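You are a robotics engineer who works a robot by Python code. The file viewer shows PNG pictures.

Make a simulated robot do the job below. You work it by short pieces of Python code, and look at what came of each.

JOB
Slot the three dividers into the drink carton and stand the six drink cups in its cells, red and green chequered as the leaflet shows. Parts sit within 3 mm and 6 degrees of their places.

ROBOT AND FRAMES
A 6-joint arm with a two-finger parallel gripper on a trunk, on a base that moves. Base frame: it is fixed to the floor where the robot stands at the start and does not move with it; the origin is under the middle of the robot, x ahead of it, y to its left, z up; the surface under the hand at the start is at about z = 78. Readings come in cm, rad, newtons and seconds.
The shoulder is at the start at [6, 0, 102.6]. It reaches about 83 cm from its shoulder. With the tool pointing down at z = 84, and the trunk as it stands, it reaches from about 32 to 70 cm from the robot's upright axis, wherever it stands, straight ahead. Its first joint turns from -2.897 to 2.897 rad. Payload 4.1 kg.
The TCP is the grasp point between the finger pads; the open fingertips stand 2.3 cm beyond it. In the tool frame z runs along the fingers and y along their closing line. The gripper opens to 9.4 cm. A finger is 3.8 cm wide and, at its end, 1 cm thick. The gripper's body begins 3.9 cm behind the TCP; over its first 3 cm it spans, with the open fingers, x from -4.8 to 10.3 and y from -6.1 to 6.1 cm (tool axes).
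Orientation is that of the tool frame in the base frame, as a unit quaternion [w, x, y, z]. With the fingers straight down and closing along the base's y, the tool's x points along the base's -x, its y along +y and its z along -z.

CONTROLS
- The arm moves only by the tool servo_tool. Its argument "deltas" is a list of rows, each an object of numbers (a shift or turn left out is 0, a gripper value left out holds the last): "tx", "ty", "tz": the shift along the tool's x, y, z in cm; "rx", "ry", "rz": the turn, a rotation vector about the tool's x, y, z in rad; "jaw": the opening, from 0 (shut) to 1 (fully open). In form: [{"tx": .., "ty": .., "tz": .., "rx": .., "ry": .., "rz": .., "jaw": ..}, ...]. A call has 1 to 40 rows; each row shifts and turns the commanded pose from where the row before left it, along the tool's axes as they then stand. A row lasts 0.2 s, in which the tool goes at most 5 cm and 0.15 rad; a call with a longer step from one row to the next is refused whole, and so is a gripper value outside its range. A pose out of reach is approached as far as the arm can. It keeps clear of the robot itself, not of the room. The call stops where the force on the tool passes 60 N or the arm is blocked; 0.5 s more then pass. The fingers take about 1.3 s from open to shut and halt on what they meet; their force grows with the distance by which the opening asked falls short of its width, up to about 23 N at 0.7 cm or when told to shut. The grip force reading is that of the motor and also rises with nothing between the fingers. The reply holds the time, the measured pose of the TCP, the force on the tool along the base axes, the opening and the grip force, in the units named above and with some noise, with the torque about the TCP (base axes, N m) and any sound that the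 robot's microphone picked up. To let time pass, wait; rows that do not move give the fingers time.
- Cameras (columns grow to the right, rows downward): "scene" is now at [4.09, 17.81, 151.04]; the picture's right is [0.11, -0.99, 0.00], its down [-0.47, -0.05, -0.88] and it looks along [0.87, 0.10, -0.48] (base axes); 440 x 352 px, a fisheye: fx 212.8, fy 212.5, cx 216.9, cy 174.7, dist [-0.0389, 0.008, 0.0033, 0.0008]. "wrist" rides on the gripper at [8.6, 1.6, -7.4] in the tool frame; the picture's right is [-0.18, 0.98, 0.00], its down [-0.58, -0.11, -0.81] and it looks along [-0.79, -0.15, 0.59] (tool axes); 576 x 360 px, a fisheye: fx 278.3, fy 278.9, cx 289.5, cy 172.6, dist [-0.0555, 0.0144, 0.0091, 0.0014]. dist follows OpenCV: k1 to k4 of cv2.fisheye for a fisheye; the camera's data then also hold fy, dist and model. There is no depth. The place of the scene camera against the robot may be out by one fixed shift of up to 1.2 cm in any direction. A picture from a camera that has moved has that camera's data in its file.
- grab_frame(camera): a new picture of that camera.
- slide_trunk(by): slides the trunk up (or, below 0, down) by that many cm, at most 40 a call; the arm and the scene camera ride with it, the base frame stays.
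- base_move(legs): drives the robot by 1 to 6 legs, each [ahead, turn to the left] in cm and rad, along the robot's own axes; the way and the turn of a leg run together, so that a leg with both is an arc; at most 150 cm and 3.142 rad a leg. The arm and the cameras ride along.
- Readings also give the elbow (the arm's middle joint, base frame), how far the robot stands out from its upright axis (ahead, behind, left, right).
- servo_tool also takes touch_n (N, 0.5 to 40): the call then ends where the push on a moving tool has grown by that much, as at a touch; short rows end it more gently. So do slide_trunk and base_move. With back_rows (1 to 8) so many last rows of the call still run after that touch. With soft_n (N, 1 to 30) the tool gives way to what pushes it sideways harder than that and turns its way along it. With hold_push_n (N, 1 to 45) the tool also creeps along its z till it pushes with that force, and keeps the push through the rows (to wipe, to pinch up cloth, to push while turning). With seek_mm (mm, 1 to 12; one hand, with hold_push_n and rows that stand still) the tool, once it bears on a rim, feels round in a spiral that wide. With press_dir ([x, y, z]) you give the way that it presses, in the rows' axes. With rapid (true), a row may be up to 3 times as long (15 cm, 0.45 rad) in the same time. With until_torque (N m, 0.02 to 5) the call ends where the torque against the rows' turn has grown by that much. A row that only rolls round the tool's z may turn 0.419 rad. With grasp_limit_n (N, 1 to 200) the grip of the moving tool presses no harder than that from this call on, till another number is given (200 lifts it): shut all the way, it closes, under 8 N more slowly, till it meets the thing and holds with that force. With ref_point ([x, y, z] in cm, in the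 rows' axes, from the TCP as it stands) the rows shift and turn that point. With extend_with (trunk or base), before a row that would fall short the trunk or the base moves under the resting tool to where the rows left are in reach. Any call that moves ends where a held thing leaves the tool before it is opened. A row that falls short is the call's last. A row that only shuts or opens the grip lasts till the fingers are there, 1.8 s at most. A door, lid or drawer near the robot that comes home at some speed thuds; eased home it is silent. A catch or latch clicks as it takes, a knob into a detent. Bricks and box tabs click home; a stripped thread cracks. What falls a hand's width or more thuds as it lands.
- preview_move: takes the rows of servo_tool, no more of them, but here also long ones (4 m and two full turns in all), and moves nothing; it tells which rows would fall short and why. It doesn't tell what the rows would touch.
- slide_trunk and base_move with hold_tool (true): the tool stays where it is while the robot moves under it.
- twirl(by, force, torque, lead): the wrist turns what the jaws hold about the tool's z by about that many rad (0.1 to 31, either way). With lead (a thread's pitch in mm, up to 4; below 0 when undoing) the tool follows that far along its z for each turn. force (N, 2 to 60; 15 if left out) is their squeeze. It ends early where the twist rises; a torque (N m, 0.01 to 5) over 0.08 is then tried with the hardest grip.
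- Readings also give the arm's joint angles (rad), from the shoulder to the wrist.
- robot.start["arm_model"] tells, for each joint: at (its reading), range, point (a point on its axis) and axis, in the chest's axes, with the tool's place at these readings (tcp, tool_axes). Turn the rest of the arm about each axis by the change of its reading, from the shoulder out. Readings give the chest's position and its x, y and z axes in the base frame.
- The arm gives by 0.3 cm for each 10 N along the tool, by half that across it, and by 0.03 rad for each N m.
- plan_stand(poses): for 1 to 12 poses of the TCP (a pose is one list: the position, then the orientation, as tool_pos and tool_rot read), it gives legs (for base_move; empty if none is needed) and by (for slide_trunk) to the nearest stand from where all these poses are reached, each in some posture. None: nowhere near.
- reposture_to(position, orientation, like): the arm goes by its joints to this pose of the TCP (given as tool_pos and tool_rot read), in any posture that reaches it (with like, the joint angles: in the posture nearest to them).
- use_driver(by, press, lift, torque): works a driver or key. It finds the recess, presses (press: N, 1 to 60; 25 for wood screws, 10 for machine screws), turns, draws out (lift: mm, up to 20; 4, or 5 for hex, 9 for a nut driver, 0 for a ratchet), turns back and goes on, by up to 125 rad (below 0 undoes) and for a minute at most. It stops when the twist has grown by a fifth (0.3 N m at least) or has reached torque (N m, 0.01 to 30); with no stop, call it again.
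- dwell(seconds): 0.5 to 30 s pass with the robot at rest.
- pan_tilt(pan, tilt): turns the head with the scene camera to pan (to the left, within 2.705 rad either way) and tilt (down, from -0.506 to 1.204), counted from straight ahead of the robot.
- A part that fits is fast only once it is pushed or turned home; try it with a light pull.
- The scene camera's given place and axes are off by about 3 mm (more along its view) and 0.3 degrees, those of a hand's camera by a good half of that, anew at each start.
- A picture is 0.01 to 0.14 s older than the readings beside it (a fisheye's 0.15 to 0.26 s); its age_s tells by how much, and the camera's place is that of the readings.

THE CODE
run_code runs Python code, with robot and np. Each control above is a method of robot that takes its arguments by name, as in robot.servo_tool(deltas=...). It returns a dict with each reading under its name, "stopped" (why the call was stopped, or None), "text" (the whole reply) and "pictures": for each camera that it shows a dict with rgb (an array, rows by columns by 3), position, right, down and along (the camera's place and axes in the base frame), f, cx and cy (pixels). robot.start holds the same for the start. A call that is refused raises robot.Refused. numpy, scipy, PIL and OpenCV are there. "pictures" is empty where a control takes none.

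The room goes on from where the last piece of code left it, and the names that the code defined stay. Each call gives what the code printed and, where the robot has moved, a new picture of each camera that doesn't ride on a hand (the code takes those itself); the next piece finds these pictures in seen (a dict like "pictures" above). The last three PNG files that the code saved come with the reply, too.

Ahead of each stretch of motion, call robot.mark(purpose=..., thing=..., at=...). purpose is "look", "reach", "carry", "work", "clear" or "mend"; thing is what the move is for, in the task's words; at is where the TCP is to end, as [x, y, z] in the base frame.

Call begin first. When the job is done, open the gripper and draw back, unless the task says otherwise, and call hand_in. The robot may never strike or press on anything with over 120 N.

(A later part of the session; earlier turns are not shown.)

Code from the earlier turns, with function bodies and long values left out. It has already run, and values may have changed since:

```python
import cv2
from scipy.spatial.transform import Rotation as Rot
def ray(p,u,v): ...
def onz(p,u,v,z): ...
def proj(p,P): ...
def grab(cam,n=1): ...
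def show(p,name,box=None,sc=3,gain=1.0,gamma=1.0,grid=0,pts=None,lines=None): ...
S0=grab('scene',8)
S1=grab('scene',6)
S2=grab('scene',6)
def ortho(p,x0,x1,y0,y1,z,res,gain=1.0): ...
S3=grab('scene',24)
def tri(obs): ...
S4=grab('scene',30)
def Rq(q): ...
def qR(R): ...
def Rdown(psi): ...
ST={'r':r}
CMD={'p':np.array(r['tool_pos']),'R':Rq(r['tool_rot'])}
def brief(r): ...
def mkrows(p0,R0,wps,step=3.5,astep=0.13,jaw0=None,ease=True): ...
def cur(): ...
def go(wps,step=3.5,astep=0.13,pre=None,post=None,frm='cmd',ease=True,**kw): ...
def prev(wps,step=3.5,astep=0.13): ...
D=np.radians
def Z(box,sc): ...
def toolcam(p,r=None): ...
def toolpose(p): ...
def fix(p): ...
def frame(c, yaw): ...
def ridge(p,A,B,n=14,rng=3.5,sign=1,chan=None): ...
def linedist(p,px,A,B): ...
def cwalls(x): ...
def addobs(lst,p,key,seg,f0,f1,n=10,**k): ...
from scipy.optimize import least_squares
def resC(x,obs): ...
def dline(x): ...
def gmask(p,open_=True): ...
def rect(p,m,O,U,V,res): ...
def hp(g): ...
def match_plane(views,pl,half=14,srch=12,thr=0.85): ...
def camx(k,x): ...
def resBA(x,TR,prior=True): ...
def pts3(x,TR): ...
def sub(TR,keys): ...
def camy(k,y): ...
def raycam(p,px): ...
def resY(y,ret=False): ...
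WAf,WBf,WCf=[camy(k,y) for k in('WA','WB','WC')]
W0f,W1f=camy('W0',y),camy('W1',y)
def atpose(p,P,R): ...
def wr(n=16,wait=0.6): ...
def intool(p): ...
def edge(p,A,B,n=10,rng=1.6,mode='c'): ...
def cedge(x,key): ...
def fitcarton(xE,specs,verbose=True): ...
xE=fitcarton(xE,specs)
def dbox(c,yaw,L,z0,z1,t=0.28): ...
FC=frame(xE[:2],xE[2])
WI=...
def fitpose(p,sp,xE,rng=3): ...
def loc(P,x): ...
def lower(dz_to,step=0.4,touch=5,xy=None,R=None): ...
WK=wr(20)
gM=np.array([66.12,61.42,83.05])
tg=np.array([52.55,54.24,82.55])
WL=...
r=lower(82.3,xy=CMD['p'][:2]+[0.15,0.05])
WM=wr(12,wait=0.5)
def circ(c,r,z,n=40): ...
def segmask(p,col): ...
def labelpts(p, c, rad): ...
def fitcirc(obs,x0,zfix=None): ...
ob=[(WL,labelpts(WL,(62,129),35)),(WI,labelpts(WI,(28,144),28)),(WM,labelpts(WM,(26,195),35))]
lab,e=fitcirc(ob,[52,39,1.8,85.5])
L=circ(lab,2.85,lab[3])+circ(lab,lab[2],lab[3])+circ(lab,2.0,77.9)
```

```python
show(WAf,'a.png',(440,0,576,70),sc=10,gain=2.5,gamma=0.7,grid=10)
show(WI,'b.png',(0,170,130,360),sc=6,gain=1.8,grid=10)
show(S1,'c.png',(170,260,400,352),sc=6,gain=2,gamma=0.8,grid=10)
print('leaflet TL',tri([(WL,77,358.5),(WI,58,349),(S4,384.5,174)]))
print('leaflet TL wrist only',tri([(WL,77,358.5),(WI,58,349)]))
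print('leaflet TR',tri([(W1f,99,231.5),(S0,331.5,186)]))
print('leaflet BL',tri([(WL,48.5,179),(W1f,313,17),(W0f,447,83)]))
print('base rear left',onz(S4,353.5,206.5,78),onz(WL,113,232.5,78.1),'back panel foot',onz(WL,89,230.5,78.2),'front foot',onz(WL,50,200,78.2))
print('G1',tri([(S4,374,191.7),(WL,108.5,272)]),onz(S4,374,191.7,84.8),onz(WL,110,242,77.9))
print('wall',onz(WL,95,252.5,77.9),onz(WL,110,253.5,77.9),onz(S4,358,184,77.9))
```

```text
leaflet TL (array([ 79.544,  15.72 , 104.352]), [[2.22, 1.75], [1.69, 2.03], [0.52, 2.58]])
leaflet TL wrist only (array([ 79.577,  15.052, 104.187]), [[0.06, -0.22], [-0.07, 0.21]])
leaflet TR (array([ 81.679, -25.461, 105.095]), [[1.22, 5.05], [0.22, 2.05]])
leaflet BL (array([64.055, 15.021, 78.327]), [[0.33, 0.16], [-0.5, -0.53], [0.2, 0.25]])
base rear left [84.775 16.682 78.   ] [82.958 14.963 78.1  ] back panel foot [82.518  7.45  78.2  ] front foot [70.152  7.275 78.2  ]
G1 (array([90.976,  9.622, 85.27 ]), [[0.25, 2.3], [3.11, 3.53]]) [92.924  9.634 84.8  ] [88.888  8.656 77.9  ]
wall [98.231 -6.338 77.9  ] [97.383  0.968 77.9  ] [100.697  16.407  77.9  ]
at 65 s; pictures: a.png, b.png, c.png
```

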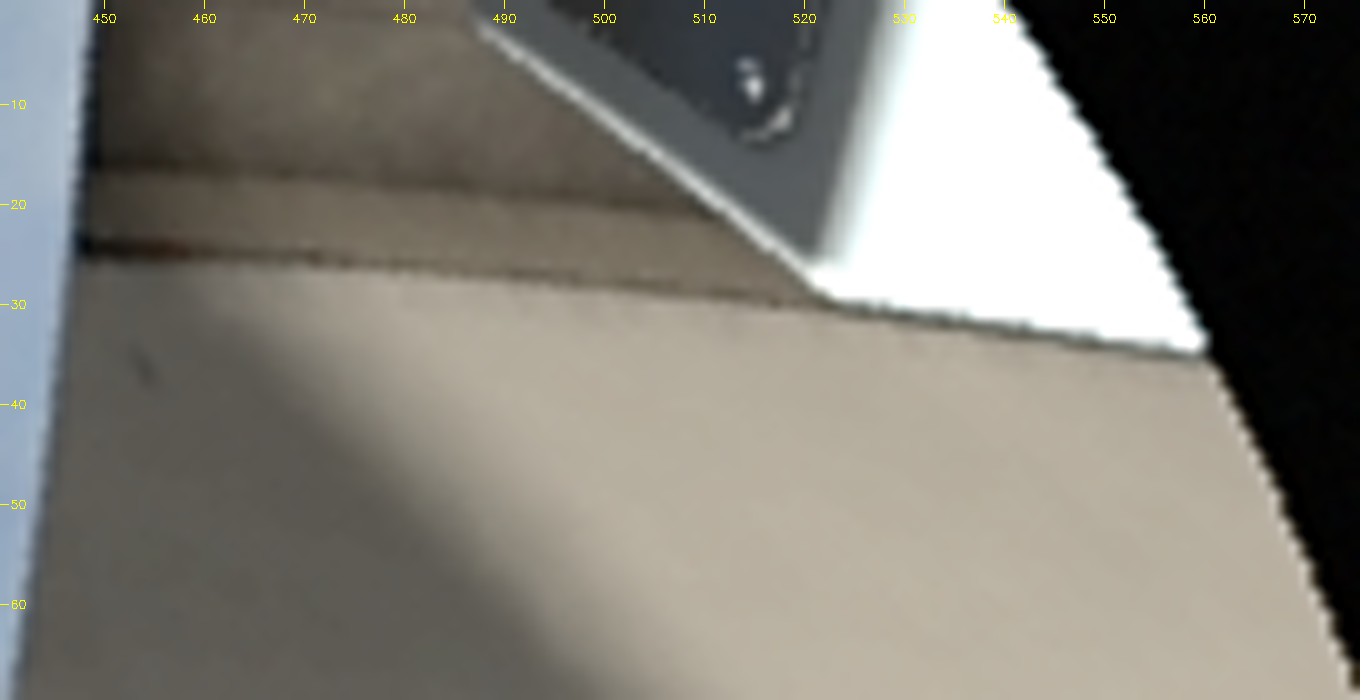

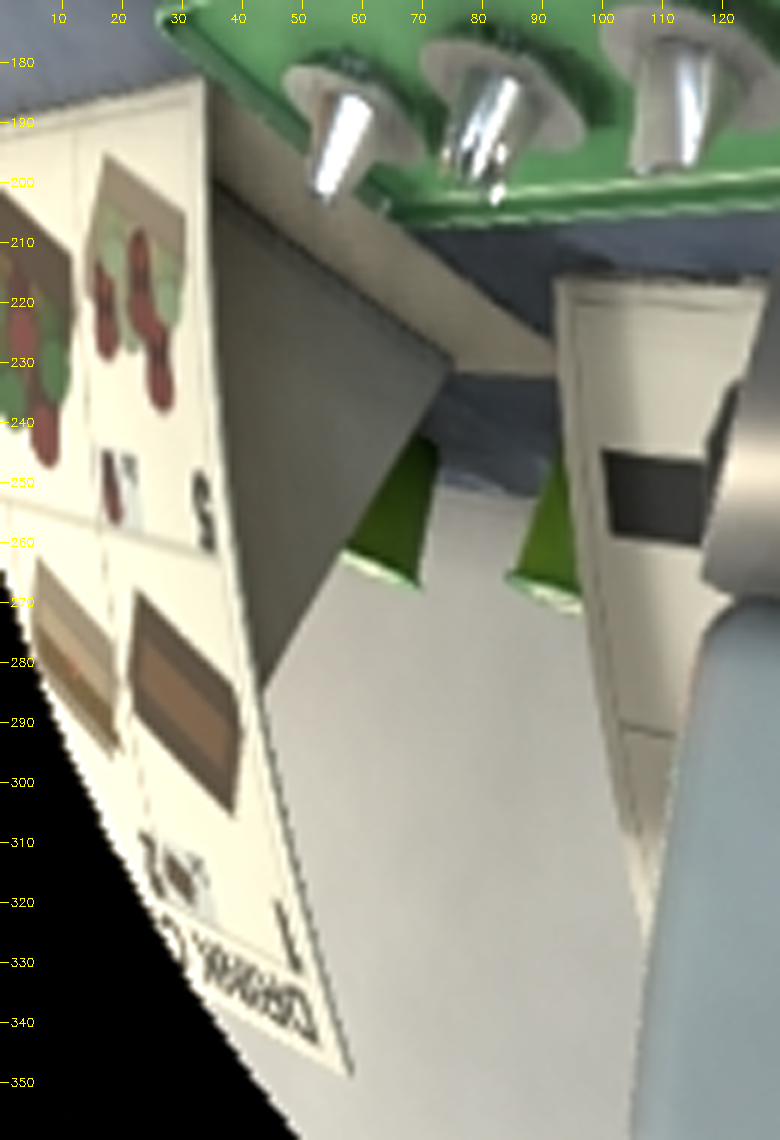

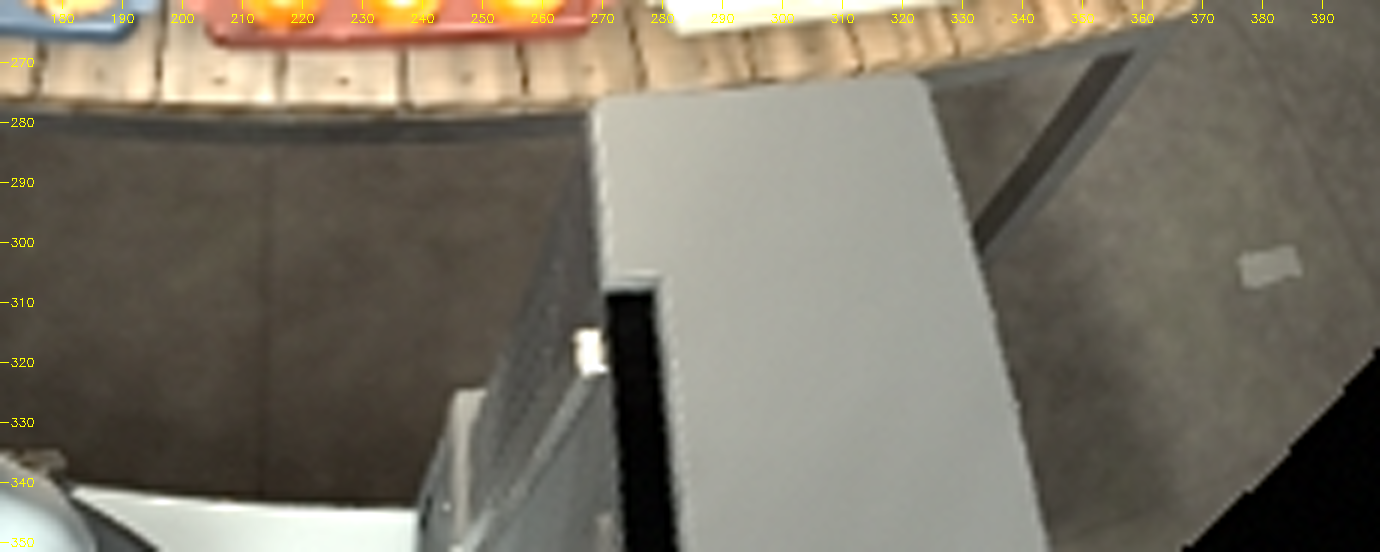

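```python
print('plate corner',tri([(WAf,523,29.3),(S4,250.3,278.3)]))
Pc=tri([(WAf,523,29.3),(S4,250.3,278.3)])[0]
o=WAf['position']
for (u,v) in((523,29.3),(487,2.3),(486,0)):
    d=ray(WAf,u,v); t=np.linalg.norm(Pc[:2]-o[:2])/np.linalg.norm(d[:2]); print(o+t*d)
print('G2',onz(WI,69.5,267.5,84.8),onz(WI,72.8,244.5,77.9),tri([(WI,70,267.5),(WL,80.3,270),(WM,76,289)]))
print('G1 right rim',tri([(WI,83.5,265.5),(WL,98,268),(WM,92.3,291.5)]))
AM=robot.start['arm_model']
def fk(q,chest=(0,0,0),head=0.):
    T=np.eye(4); pts=[];axs=[]
    for i in range(7):
        p=np.array(AM['point'][i]);a=np.array(AM['axis'][i])
        pts.append((T@np.r_[p,1])[:3]); axs.append(T[:3,:3]@a)
        if np.linalg.norm(a)<.5: continue
        R=Rot.from_rotvec(a/np.linalg.norm(a)*(q[i]-AM['at'][i])).as_matrix(); M=np.eye(4); M[:3,:3]=R; M[:3,3]=p-R@p; T=T@M
    tcp=(T@np.r_[AM['tcp'],1])[:3]; Rt=T[:3,:3]@np.array(AM['tool_axes']).T
    Rb=Rot.from_rotvec([0,0,head]).as_matrix(); c=np.array(chest)
    return np.array(pts)@Rb.T+c,np.array(axs)@Rb.T,Rb@tcp+c,Rb@Rt
rr=ST['r']; pts,axs,tcp,Rt=fk(rr['joint angles'],rr['chest position'],0.0445); print(pts,tcp,rr['tool_pos'],rr['elbow'])
S5=grab('scene',16)
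L=[(pts[1],pts[3]),(pts[3],pts[4]),(pts[4],pts[5]),(pts[5],tcp)]
show(S5,'a.png',(200,130,400,352),sc=6,gain=1.8,grid=10,lines=L)
show(S3,'b.png',(370,130,440,260),sc=9,gain=1.8,grid=10)
```

```text
plate corner (array([32.263, 43.587, 85.96 ]), [[-1.74, 3.48], [1.01, 1.1]])
[32.095 43.164 85.891]
[32.113 43.211 78.386]
[32.045 43.034 77.991]
G2 [93.145 -4.343 84.8  ] [93.261 -5.893 77.9  ] (array([95.932, -8.076, 84.343]), [[-0.63, 0.4], [0.59, -0.01], [0.06, -0.42]])
G1 right rim (array([88.194,  7.536, 84.711]), [[-0.73, 0.36], [0.37, 0.02], [0.4, -0.42]])
[[ 20.914  23.207  86.67 ]
 [ 20.914  23.207 102.76 ]
 [ 24.931  27.136 110.246]
 [ 36.369  38.349 125.547]
 [ 42.982  44.841 118.959]
 [ 52.601  54.269 100.433]
 [ 52.586  54.271  93.433]] [52.565 54.276 82.733] [52.65, 54.26, 82.57] [36.32, 38.25, 125.44]
at 65 s; pictures: a.png, b.png
```

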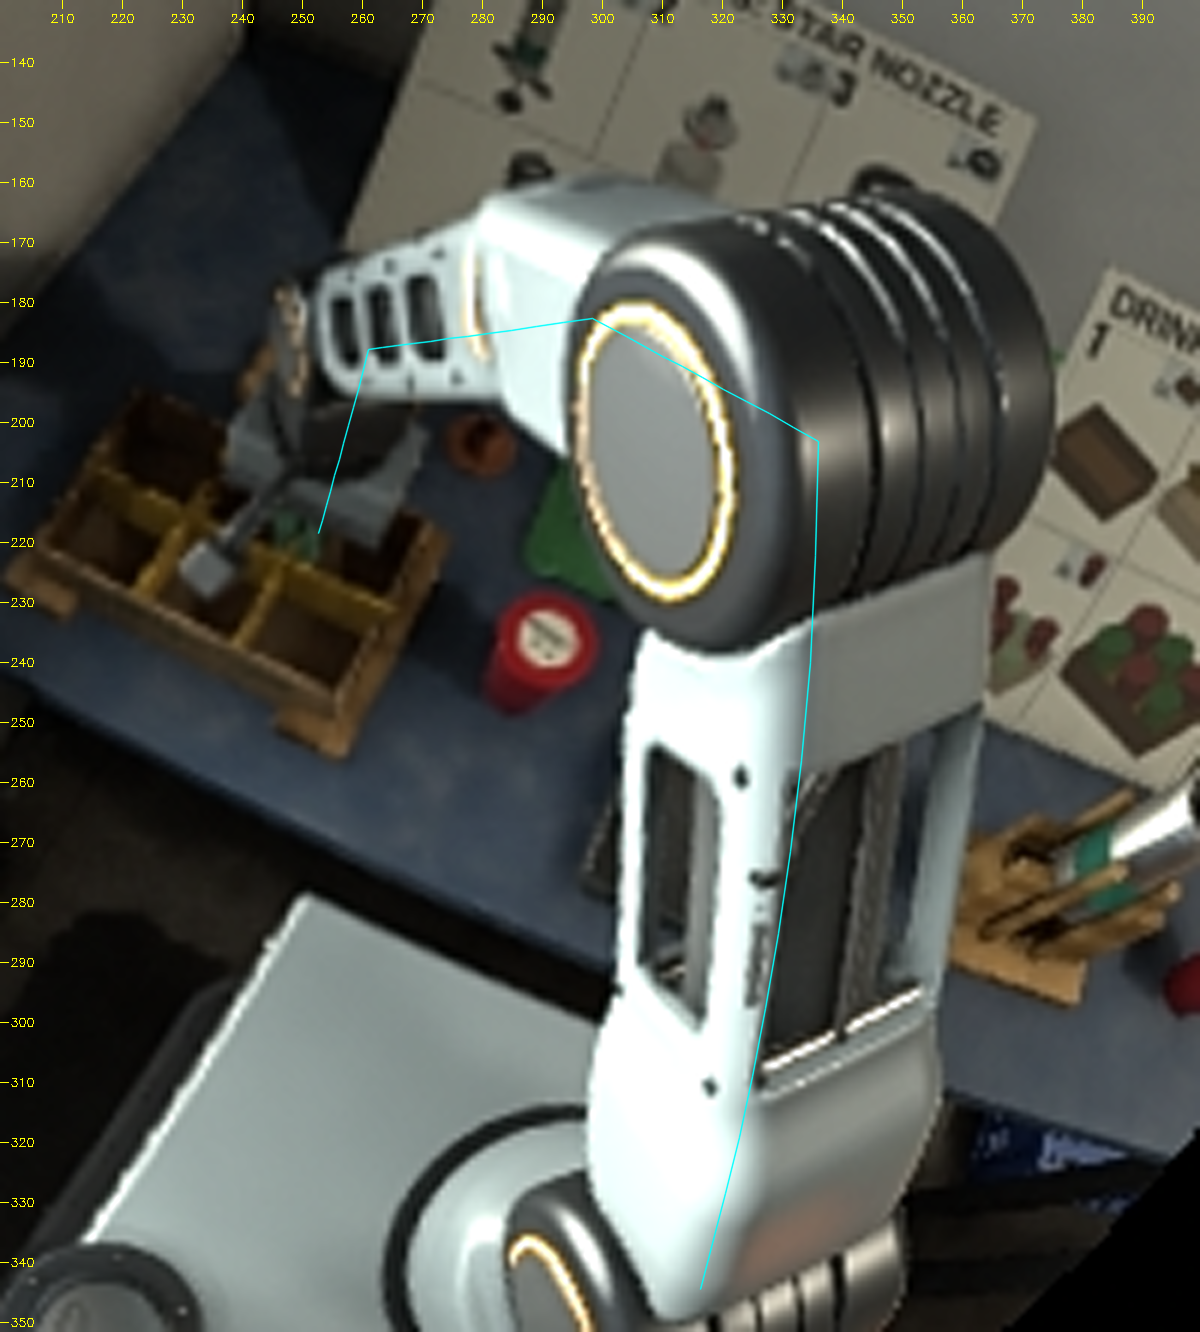

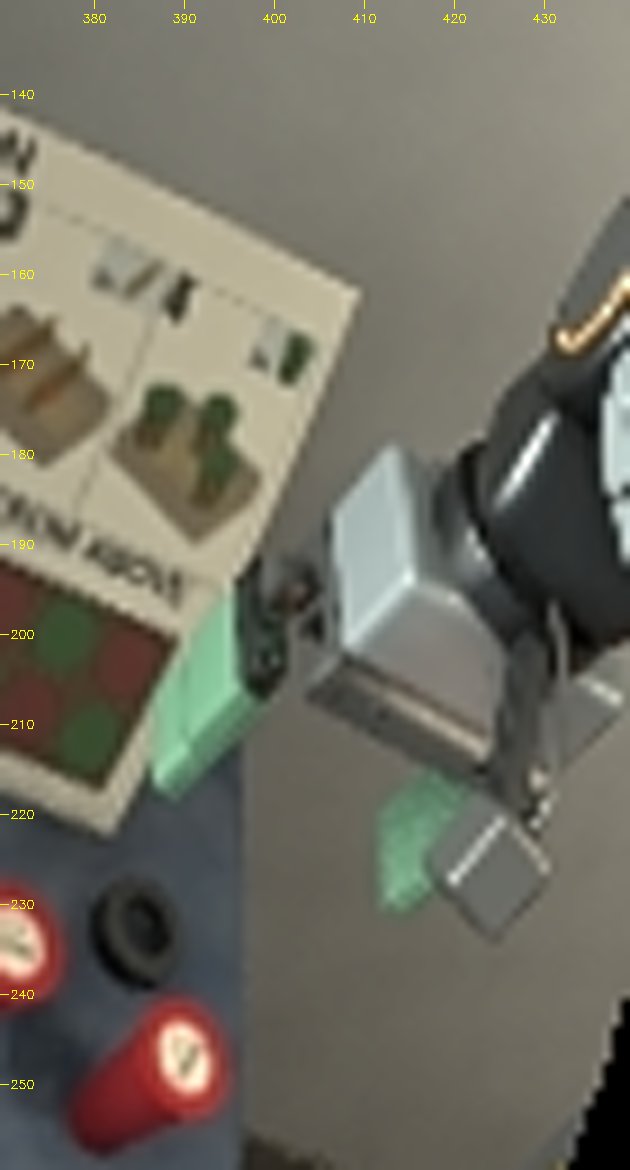

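```python
robot.mark(purpose='clear',thing='short divider',at=[52.65,54.26,95.8])
r=robot.servo_tool(deltas=[dict(jaw=0.17)]); ST['r']=r
r=robot.slide_trunk(by=13.3); ST['r']=r; brief(r); print(r['trunk travel left (down, up)'])
CMD['p'],CMD['R']=cur()
wps=[([56,47,108],Rdown(D(-15))),([75.5,16,118],Rdown(D(-85)))]
prev(wps)
```

```text
t 67.9 pos [52.59, 54.22, 95.75] psi 2.86 z [-0.002 -0.    -1.   ] F [-0.8, 0.1, 0.5] T [0.01, 0.0, -0.03] gap 1.63 0.0 stop None
   q [-0.731, 0.644, 0.0, 1.869, 0.003, 0.628, 0.721] elbow [36.69, 38.09, 138.66] chest [14.86, 22.91, 115.81]
[-58.9, 0.1]
17 every row is in reach
at 68 s; pictures: scene
```

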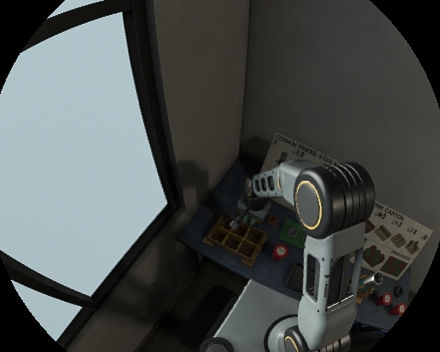

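```python
WN=wr(16,wait=0.5)
show(WN,'b.png',(130,0,430,120),sc=5,gain=1.7,grid=20)
robot.mark(purpose='look',thing='green drink cups',at=[75.5,16,118])
r=go(wps)
WO=wr(20); brief(ST['r'])
show(WO,'a.png',sc=2.7,gain=1.4,grid=20)
```

```text
t 72.3 pos [75.62, 16.17, 118.23] psi -84.81 z [ 0.  0. -1.] F [0.0, 0.4, -0.5] T [-0.02, 0.03, 0.01] gap 1.63 0.0 stop None
   q [0.173, 0.637, 0.0, 1.126, 0.0, 1.379, 1.351] elbow [42.16, 20.6, 138.87] chest [14.86, 22.92, 115.81]
t 72.9 pos [75.62, 16.18, 118.22] psi -84.73 z [ 0.  0. -1.] F [-0.3, 0.1, 0.1] T [0.01, 0.0, 0.01] gap 1.63 0.0 stop None
   q [0.173, 0.635, 0.0, 1.129, 0.0, 1.377, 1.351] elbow [42.16, 20.6, 138.87] chest [14.87, 22.9, 115.81]
at 73 s; pictures: scene, b.png, a.png
```

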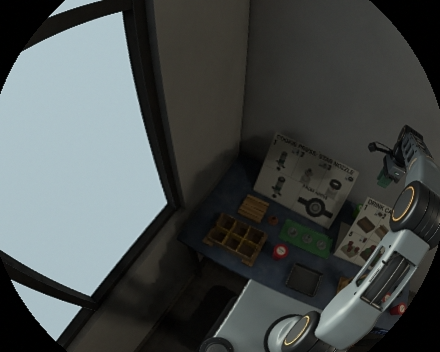

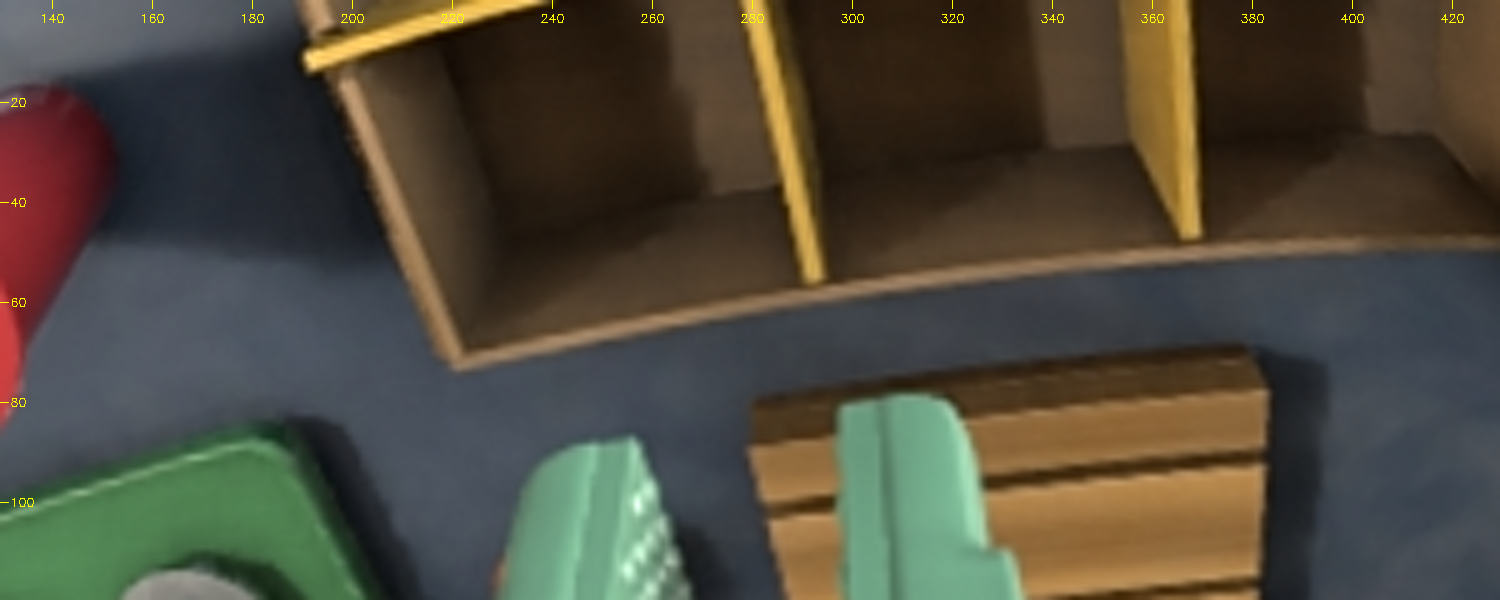

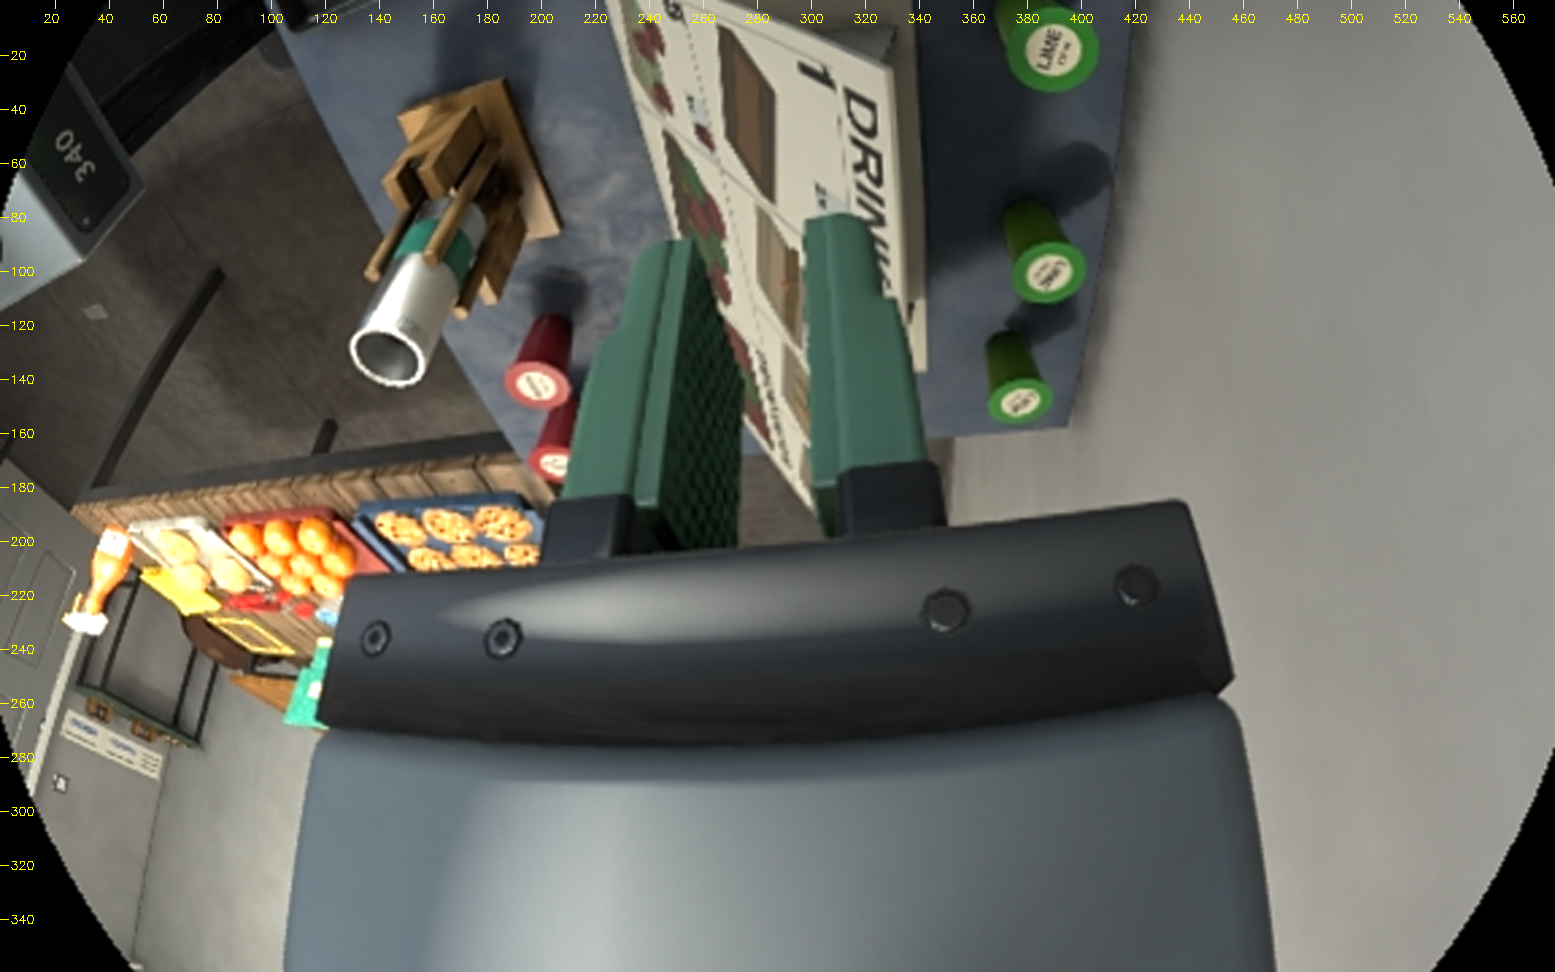

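```python
ob=[(WL,labelpts(WL,(62,129),35)),(WI,labelpts(WI,(28,144),28)),(WM,labelpts(WM,(26,195),35))]
for z in (84.6,84.8,85.0,85.2): print(z,[fitcirc([o],lab,zfix=z)[0] for o in ob])
ZT=84.9
for n,c,rad in (('G1',(389.5,18.5),16),('G2',(388,100.5),14),('G3',(377.5,148),12),('R2',(198.5,142),12)):
    try: print(n,fitcirc([(WO,labelpts(WO,c,rad))],[*onz(WO,*c,ZT)[:2],1.75,ZT],zfix=ZT))
    except Exception as e: print(n,onz(WO,*c,ZT))
print('table back edge',onz(WO,419,10,77.9),onz(WO,411,85,77.9),onz(WO,395,157,77.9))
print('base plate rear',onz(WO,339,10,78.1),onz(WO,343,137,78.1))
print('leaflet top L',tri([(WO,330.5,25),(WL,77,358.5),(WI,58,349)]))
print('press top',tri([(WO,143,132.5),(W1f,139,8)]),onz(WO,129,130,99),onz(WO,157,135,99))
print('post',tri([(WO,137,101.5),(W0f,392,62.5)]),tri([(WO,159.5,95),(W0f,427,59.5)]))
print('post alt',tri([(WO,137,101.5),(W0f,427,59.5)]),tri([(WO,159.5,95),(W0f,392,62.5)]))
print('stand',onz(WO,146.5,44,79),onz(WO,186,29,79),onz(WO,207,87,79))
print('plate corner',onz(WO,31,97,99.1))
print('legs',onz(S3,318,302,0),onz(S3,181,242,0),'crate',onz(S3,345,297,0),onz(S3,349,268,0))
show(WO,'a.png',(300,0,440,170),sc=7,gain=1.8,grid=10)
show(WO,'b.png',(0,0,230,190),sc=6,gain=2,grid=10)
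```

```text
84.6 [array([51.485, 38.115,  1.76 ]), array([51.428, 38.561,  1.733]), array([51.598, 38.057,  1.787])]
84.8 [array([51.345, 38.432,  1.728]), array([51.279, 39.   ,  1.7  ]), array([51.314, 38.714,  1.72 ])]
85.0 [array([51.206, 38.749,  1.695]), array([51.131, 39.439,  1.667]), array([51.029, 39.37 ,  1.652])]
85.2 [array([51.066, 39.066,  1.663]), array([50.982, 39.879,  1.634]), array([50.744, 40.027,  1.585])]
G1 (array([90.981,  8.673,  1.708]), np.float64(0.012631710524423252))
G2 (array([92.834, -8.901,  1.709]), np.float64(0.020217051993983874))
G3 (array([ 92.644, -23.146,   1.745]), np.float64(0.03682564158376208))
R2 (array([ 52.237, -17.285,   1.781]), np.float64(0.037806585411158694))
table back edge [99.159  8.198 77.9  ] [100.456 -10.028  77.9  ] [101.398 -35.455  77.9  ]
base plate rear [83.792  7.348 78.1  ] [ 85.493 -26.085  78.1  ]
leaflet top L (array([ 79.152,  15.554, 104.085]), [[0.16, -0.11], [0.14, -0.18], [-0.22, 0.15]])
press top (array([51.885,  0.45 , 98.378]), [[-0.33, -0.94], [-1.48, 1.17]]) [50.136  1.773 99.   ] [54.592 -0.11  99.   ]
post (array([49.126, -0.15 , 91.561]), [[7.93, 6.22], [12.09, -8.7]]) (array([51.622,  2.417, 90.644]), [[-6.91, -4.19], [-8.12, 6.69]])
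post alt (array([49.24 ,  2.398, 92.811]), [[-0.04, -0.02], [-0.05, 0.04]]) (array([51.639, -0.376, 88.916]), [[2.26, 1.77], [3.03, -2.47]])
stand [46.759  6.62  79.   ] [56.014  7.563 79.   ] [56.379 -6.7   79.   ]
plate corner [33.646 13.255 99.1  ]
legs [ 46.731 -35.319   0.   ] [40.242 76.781  0.   ] crate [ 58.162 -56.445   0.   ] [ 82.635 -52.194   0.   ]
at 73 s; pictures: a.png, b.png
```

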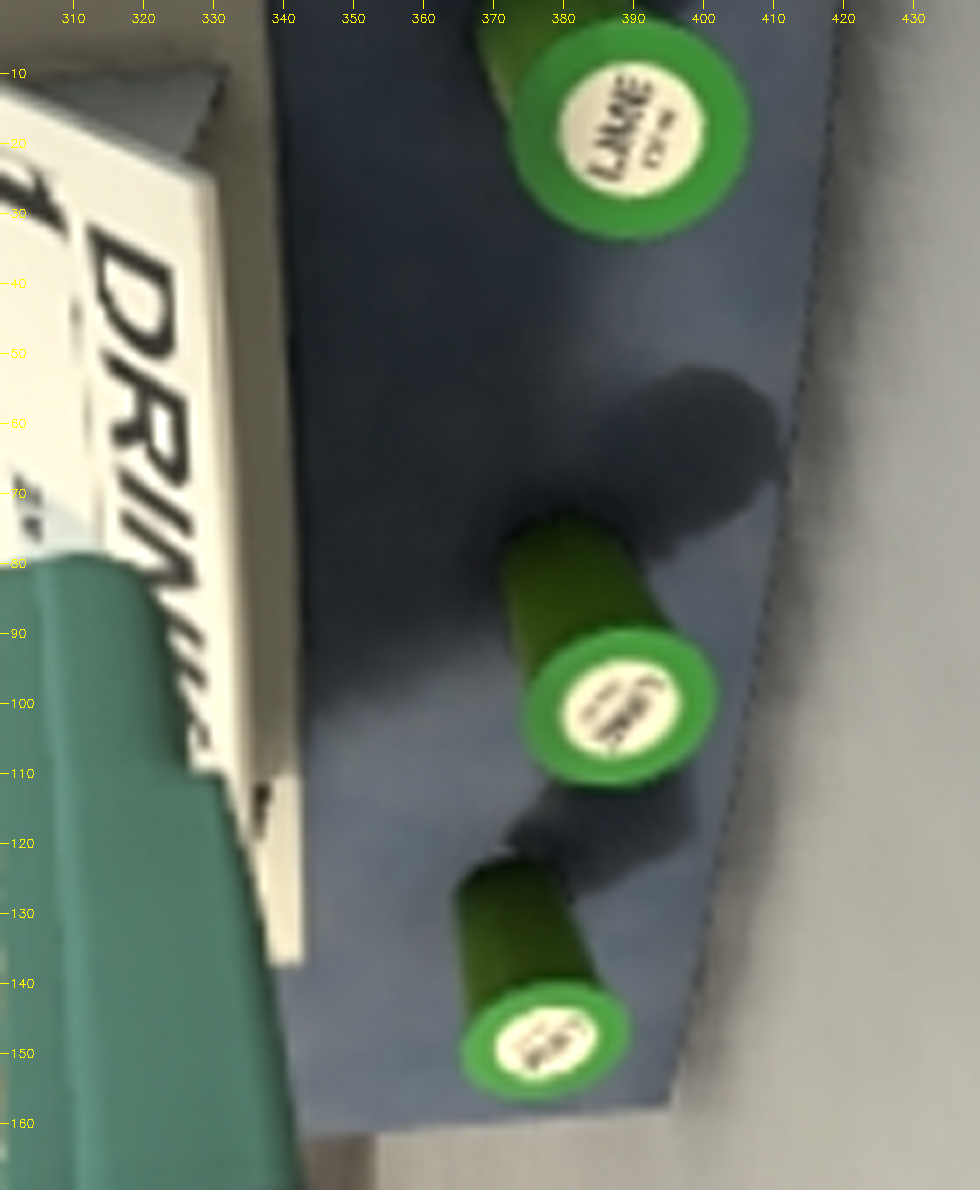

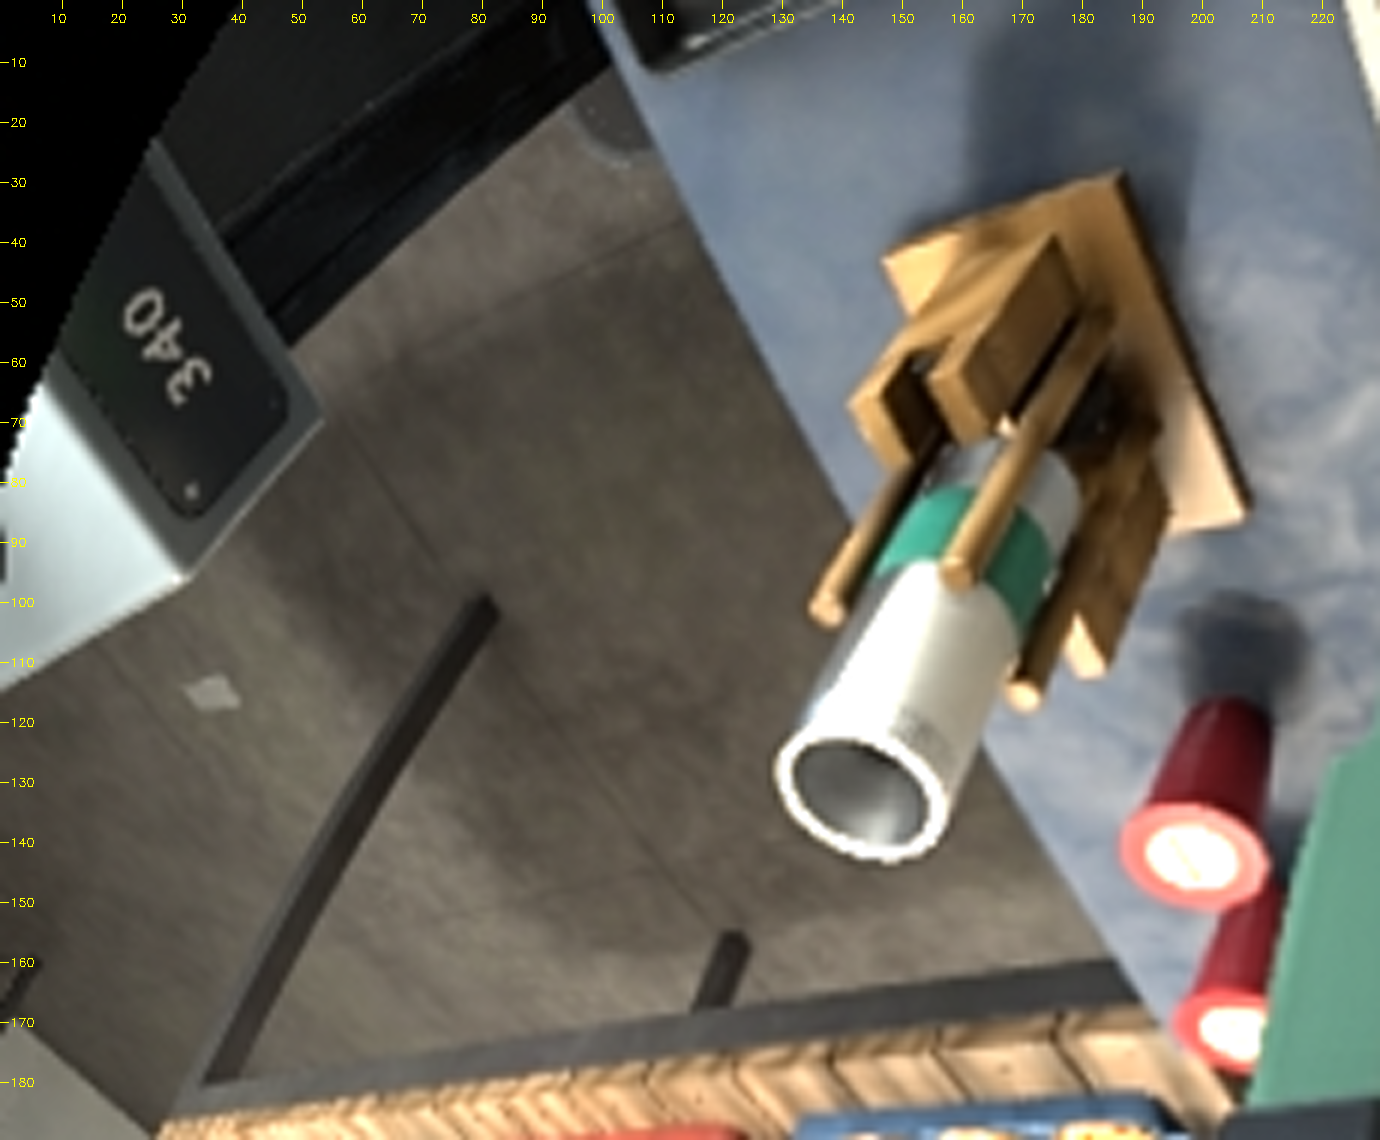

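```python
print('plate rear right',onz(S1,239,345,86),'plate right edge',onz(S1,185,341,86))
for z in (105,110,115,120): print(z,'col top',onz(S1,268.5,277,z),onz(S1,323,272,z),onz(S1,344,351,z))
for u,v in((268.5,277),(250,324),(245,325),(240,345)):
    d=ray(S1,u,v); t=(-10.5-S1['position'][1])/d[1]; print('at y=-10.5',S1['position']+t*d)
print([S['position'] for S in(S0,S1,S2,S3)],'mast',onz(S3,217,351,86),onz(S3,200,351,86),onz(S3,217,337,86))
G={'G1':np.array([91.0,8.7]),'G2':np.array([92.8,-8.9]),'G3':np.array([92.65,-23.1])}
LA,LB=np.array([79.3,15.5,104.3]),np.array([81.7,-26.5,104.3])
def armpts(sh,W):
    h=np.linalg.norm(W[:2]-sh[:2]); e=np.r_[(W[:2]-sh[:2])/h,0]; d=np.linalg.norm(W-sh)
    if d>65.2: return None
    a=np.arccos((33.9**2+d*d-31.4**2)/(2*33.9*d))+np.arctan2(sh[2]-W[2],h)
    E=W+33.9*(-e*np.cos(a)+np.array([0,0,np.sin(a)])); al=a+D(6.1)
    return E,al,e,h
def leafclear(sh,W):
    o=armpts(sh,W)
    if o is None: return -9,0,0
    E,al,e,h=o; ax=-e*np.cos(al)+np.array([0,0,np.sin(al)]); dn=-e*np.sin(al)-np.array([0,0,np.cos(al)]); sd=np.cross(ax,dn)
    P=np.linspace(LA,LB,200)-W; a=P@dn; b=P@sd
    return np.min(np.hypot(np.maximum(a-3.7,0),np.maximum(abs(b)-3.7,0))),np.degrees(al),h
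press=np.array([[49.2,2.4,.5],[54.3,2.7,.5],[49.5,-2.2,.5],[54.6,-2,.5],[51.9,.45,2.8]])
def boxd(P,b,x0,x1,y0,y1):
    c,s=np.cos(b[2]),np.sin(b[2]); d=P[...,:2]-b[:2]; a=d[...,0]*c+d[...,1]*s; l=-d[...,0]*s+d[...,1]*c
    return np.hypot(np.maximum(np.maximum(x0-a,a-x1),0),np.maximum(np.maximum(y0-l,l-y1),0))
def plateclear(b): return np.min(boxd(press,b,-8,18.6,-10.7,20.3)-press[:,2])
edgeP=np.linspace([35.8,78.6],[42.5,-38],120)
for b in ([42,14.5,20],[40,15.5,10],[42,15,20],[41,14,25],[42,17,5],[40,14,20],[42,14,30],[28,-4,10],[31,-6,20]):
    b=np.array([b[0],b[1],D(b[2])]); sh=np.array([b[0]+6*np.cos(b[2]),b[1]+6*np.sin(b[2]),115.8])
    print(b[:2],np.degrees(b[2]),'plate %.1f'%plateclear(b),'col %.1f'%boxd(edgeP,b,-26,-8,-11,11).min(),[np.round(leafclear(sh,np.r_[g,103.0]),1).tolist() for g in G.values()])
```

```text
plate rear right [-10.426 -10.545  86.   ] plate right edge [  5.296 -10.58   86.   ]
105 col top [-16.245 -24.261 105.   ] [-31.933 -24.652 105.   ] [-32.079  -0.772 105.   ]
110 col top [-15.052 -20.917 110.   ] [-29.036 -21.266 110.   ] [-29.166   0.02  110.   ]
115 col top [-13.86  -17.573 115.   ] [-26.139 -17.879 115.   ] [-26.253   0.812 115.   ]
120 col top [-12.668 -14.228 120.   ] [-23.242 -14.492 120.   ] [-23.34    1.605 120.   ]
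at y=-10.5 [-11.338 -10.5   125.574]
at y=-10.5 [-11.087 -10.5   105.882]
at y=-10.5 [-10.085 -10.5   105.221]
at y=-10.5 [-10.701 -10.5    86.181]
[array([  4.09,  17.81, 151.04]), array([ -5.27,   6.52, 151.02]), array([-15.05,  21.52, 151.52]), array([  1.33,  21.16, 147.68])] mast [-5.42  16.964 86.   ] [-7.874 20.739 86.   ] [-1.739 19.232 86.   ]
[42.  14.5] 20.0 plate 2.6 col 2.0 [[5.4, 65.5, 44.1], [4.6, 53.6, 51.8], [2.2, 37.4, 60.0]]
[40.  15.5] 10.0 plate 3.3 col 6.1 [[5.2, 63.0, 45.8], [4.3, 51.0, 53.3], [1.6, 33.8, 61.3]]
[42. 15.] 20.0 plate 3.1 col 2.0 [[5.4, 65.3, 44.2], [4.6, 53.2, 52.1], [2.1, 36.5, 60.3]]
[41. 14.] 25.0 plate 2.8 col 1.9 [[5.2, 63.8, 45.2], [4.4, 51.8, 52.9], [1.8, 35.0, 60.9]]
[42. 17.] 5.0 plate 3.8 col 5.0 [[5.4, 65.7, 43.9], [4.6, 53.3, 52.0], [2.1, 36.4, 60.4]]
[40. 14.] 20.0 plate 2.8 col 4.0 [[5.2, 62.7, 46.0], [4.3, 51.0, 53.4], [1.6, 34.1, 61.2]]
[42. 14.] 29.999999999999996 plate 2.4 col 0.1 [[5.3, 64.7, 44.6], [4.5, 52.6, 52.4], [1.9, 35.7, 60.6]]
[28. -4.] 10.0 plate 2.4 col 19.2 [[2.5, 41.5, 58.3], [2.7, 39.4, 59.2], [0.6, 31.1, 62.1]]
[31. -6.] 20.0 plate -0.4 col 14.1 [[3.2, 46.6, 55.8], [3.7, 45.5, 56.4], [1.9, 39.4, 59.2]]
at 73 s; pictures: none, as the robot has not moved
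```

```python
def simlegs(b,legs,n=30):
    b=np.array(b,float); out=[b.copy()]
    for a,t in legs:
        for i in range(n):
            b[0]+=a/n*np.cos(b[2]+t/n/2); b[1]+=a/n*np.sin(b[2]+t/n/2); b[2]+=t/n; out.append(b.copy())
    return np.array(out)
def basepose(r=None):
    r=r or ST['r']; ax=np.array(r['chest axes']); return np.array([*r['chest position'][:2],np.arctan2(ax[0][1],ax[0][0])])
b0=basepose(); bT=np.array([43.5,16.0,D(8)]); bM=np.r_[bT[:2]-17*np.array([np.cos(bT[2]),np.sin(bT[2])]),bT[2]]
mk=lambda v:[[0,v[0]],[v[1],0],[10*(bM[2]-b0[2]-v[0]),bM[2]-b0[2]-v[0]]]
s=least_squares(lambda v:simlegs(b0,mk(v))[-1][:2]-bM[:2],[-0.9,5]); legs=[[float(a),float(t)] for a,t in mk(s.x)]; print(b0,bM,legs)
path=simlegs(b0,legs+[[17,0]]); print('plate',min(plateclear(b) for b in path),'col',min(boxd(edgeP,b,-26,-10,-11,11).min() for b in path),'legs',min(boxd(np.array([[46.7,-35.3],[40.2,76.8],[33,-44]]),b,-25.8,25.8,-26.8,26.8).min() for b in path))
sh=np.array([bT[0]+6*np.cos(bT[2]),bT[1]+6*np.sin(bT[2]),115.8]); print([np.round(leafclear(sh,np.r_[g,103.0]),1).tolist() for g in G.values()])
# same poses as seen from the present stand: does the arm clear its own body at the carton?
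def asnow(P,psi):
    c,s_=np.cos(b0[2]-bT[2]),np.sin(b0[2]-bT[2]); d=np.array(P[:2])-bT[:2]; return np.r_[b0[:2]+[c*d[0]-s_*d[1],s_*d[0]+c*d[1]],P[2]],Rdown(D(psi)+b0[2]-bT[2])
rows,_,_=mkrows(CMD['p'],CMD['R'],[asnow([85,5,120],-85),asnow([78,42,118],-40),asnow([46.4,50.8,100],3),asnow([46.4,50.8,85.5],3),asnow([45.7,63.5,85.5],3)],step=8,astep=0.4)
print(len(rows),robot.preview_move(deltas=rows)['text'])
robot.mark(purpose='reach',thing='green drink cups',at=[75.6,16.2,118.2])
r=robot.base_move(legs=legs,hold_tool=True); ST['r']=r; brief(r); print(basepose(),np.degrees(basepose()[2]),r['robot x, y, heading'])
```

```text
[14.87  22.9    0.045] [26.665 13.634  0.14 ] [[0.0, -1.268489052526549], [2.93666985225834, 0.0], [13.636002751217832, 1.3636002751217833]]
plate 3.0609324103938302 col 4.968336986368145 legs 17.677911887420084
[[5.6, 67.9, 42.3], [4.9, 55.9, 50.4], [2.6, 40.2, 58.8]]
17 every row is in reach
t 95.4 pos [75.61, 16.19, 118.13] psi -84.73 z [ 0.001  0.001 -1.   ] F [0.2, 0.0, 0.3] T [-0.01, 0.0, 0.0] gap 1.63 0.0 stop None
   q [0.096, 0.225, 0.0, 1.738, 0.0, 1.176, 1.52] elbow [43.37, 14.84, 145.4] chest [26.73, 13.63, 115.98]
[26.73  13.63   0.137] 7.857032002435345 [26.8, 13.34, 0.143]
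at 95 s; pictures: scene
```

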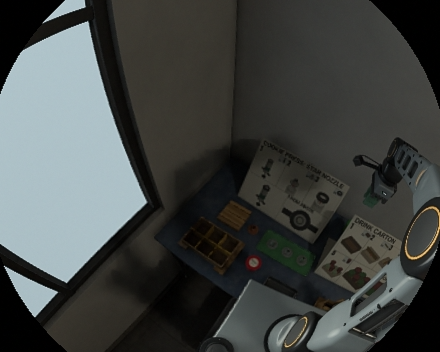

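```python
WP=wr(16,wait=0.5); b=basepose(); c,s_=np.cos(b[2]),np.sin(b[2])
B=lambda a,l,z:np.array([b[0]+a*c-l*s_,b[1]+a*s_+l*c,z])
L=[(B(0,-10.7,z),B(35.6,-10.7,z)) for z in(99.3,91.6)]+[(B(18.6,-10.7,99.3),B(18.6,-10.7,91.6))]
show(WP,'a.png',(0,0,240,200),sc=6,gain=2,grid=10,lines=L)
print(plateclear(simlegs(b,[[17,0]])[-1]))
```

```text
2.979330277168164
at 96 s; pictures: scene, a.png
```

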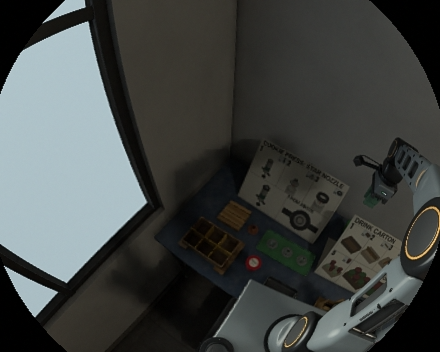

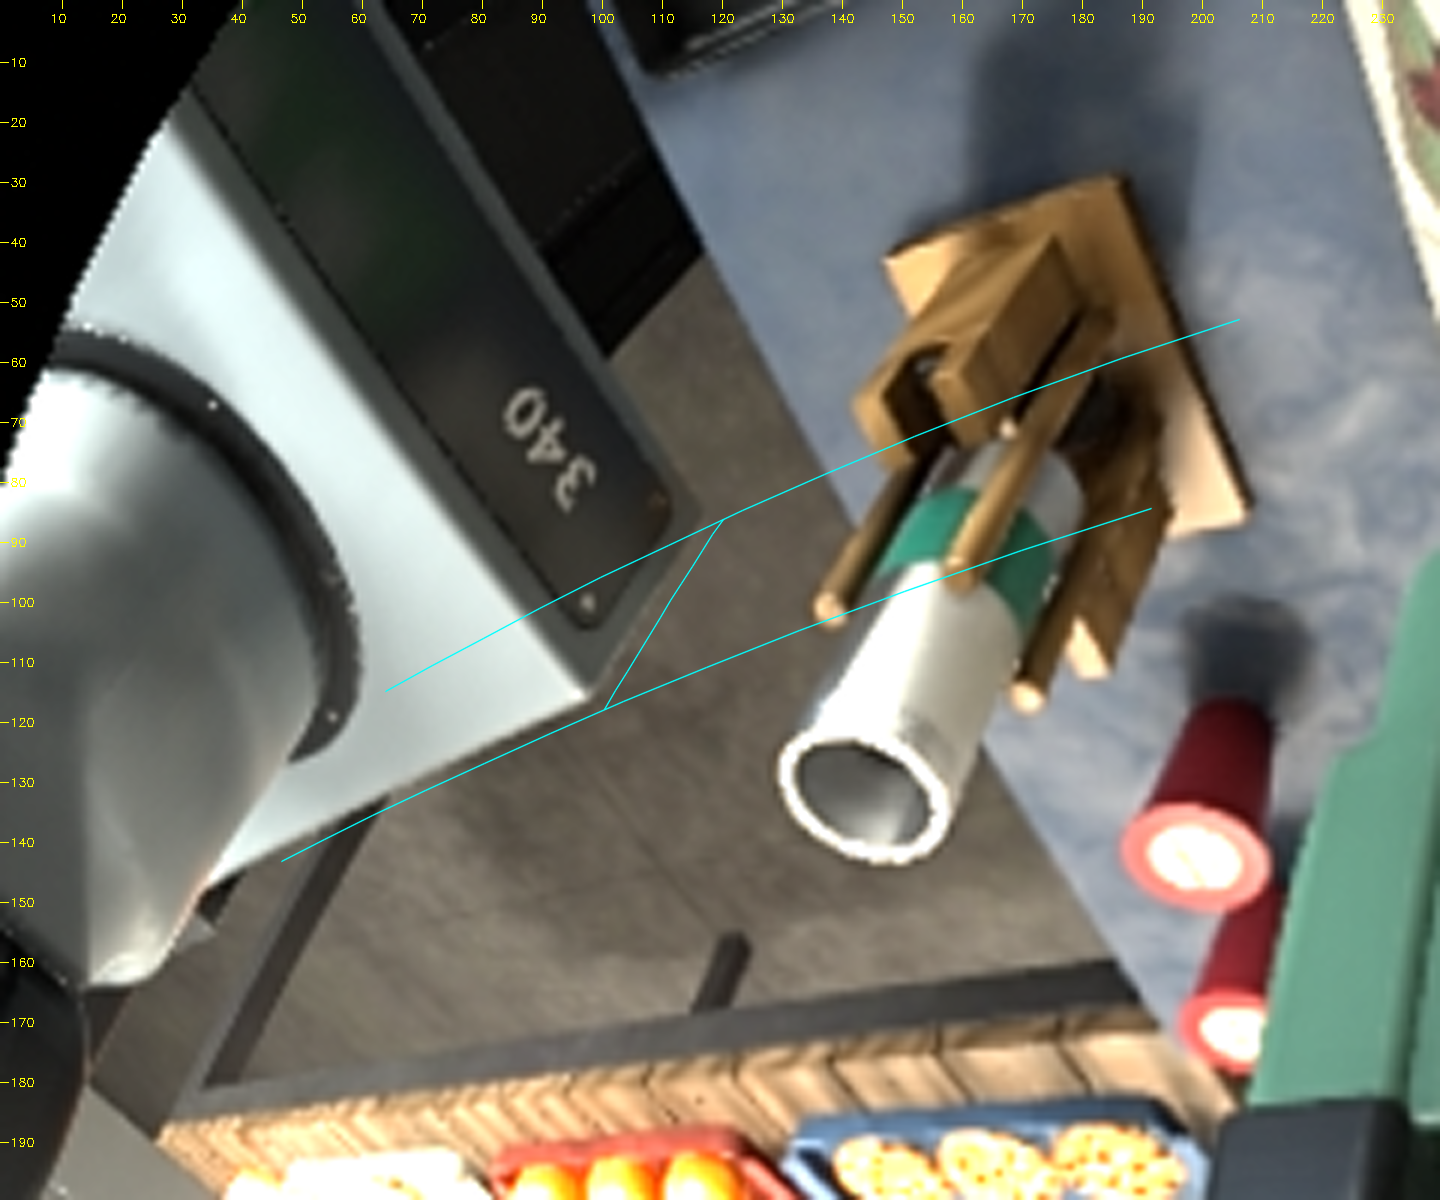

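```python
t1=tri([(WP,141,67.7),(W0f,435.5,40)]); t2=tri([(WP,154,62),(W0f,434.5,58)]); print(t1,t2)
if max(t1[0][2],t2[0][2])<89.8:
    robot.mark(purpose='reach',thing='green drink cups',at=[75.6,16.2,118.2])
    r=robot.base_move(legs=[[17,0]],hold_tool=True); ST['r']=r; brief(r); print(basepose(),np.degrees(basepose()[2]),plateclear(basepose()))
    WQ=wr(10,wait=0.5); show(WQ,'a.png',sc=2.5,gain=1.6,grid=20)
```

```text
(array([49.366,  5.91 , 87.586]), [[-0.38, -0.2], [-0.45, 0.3]]) (array([52.334,  6.237, 87.504]), [[0.02, 0.01], [0.03, -0.02]])
t 99.9 pos [75.75, 16.3, 118.08] psi -84.57 z [ 0.003 -0.003 -1.   ] F [0.6, -0.1, 0.0] T [0.04, 0.02, 0.0] gap 1.63 0.1 stop None
   q [0.157, -0.307, 0.0, 2.309, -0.002, 1.136, 1.459] elbow [43.49, 17.11, 146.25] chest [43.53, 15.94, 115.74]
[43.53 15.94  0.14] 7.995597858068201 2.9970544764474596
at 100 s; pictures: scene, a.png
```

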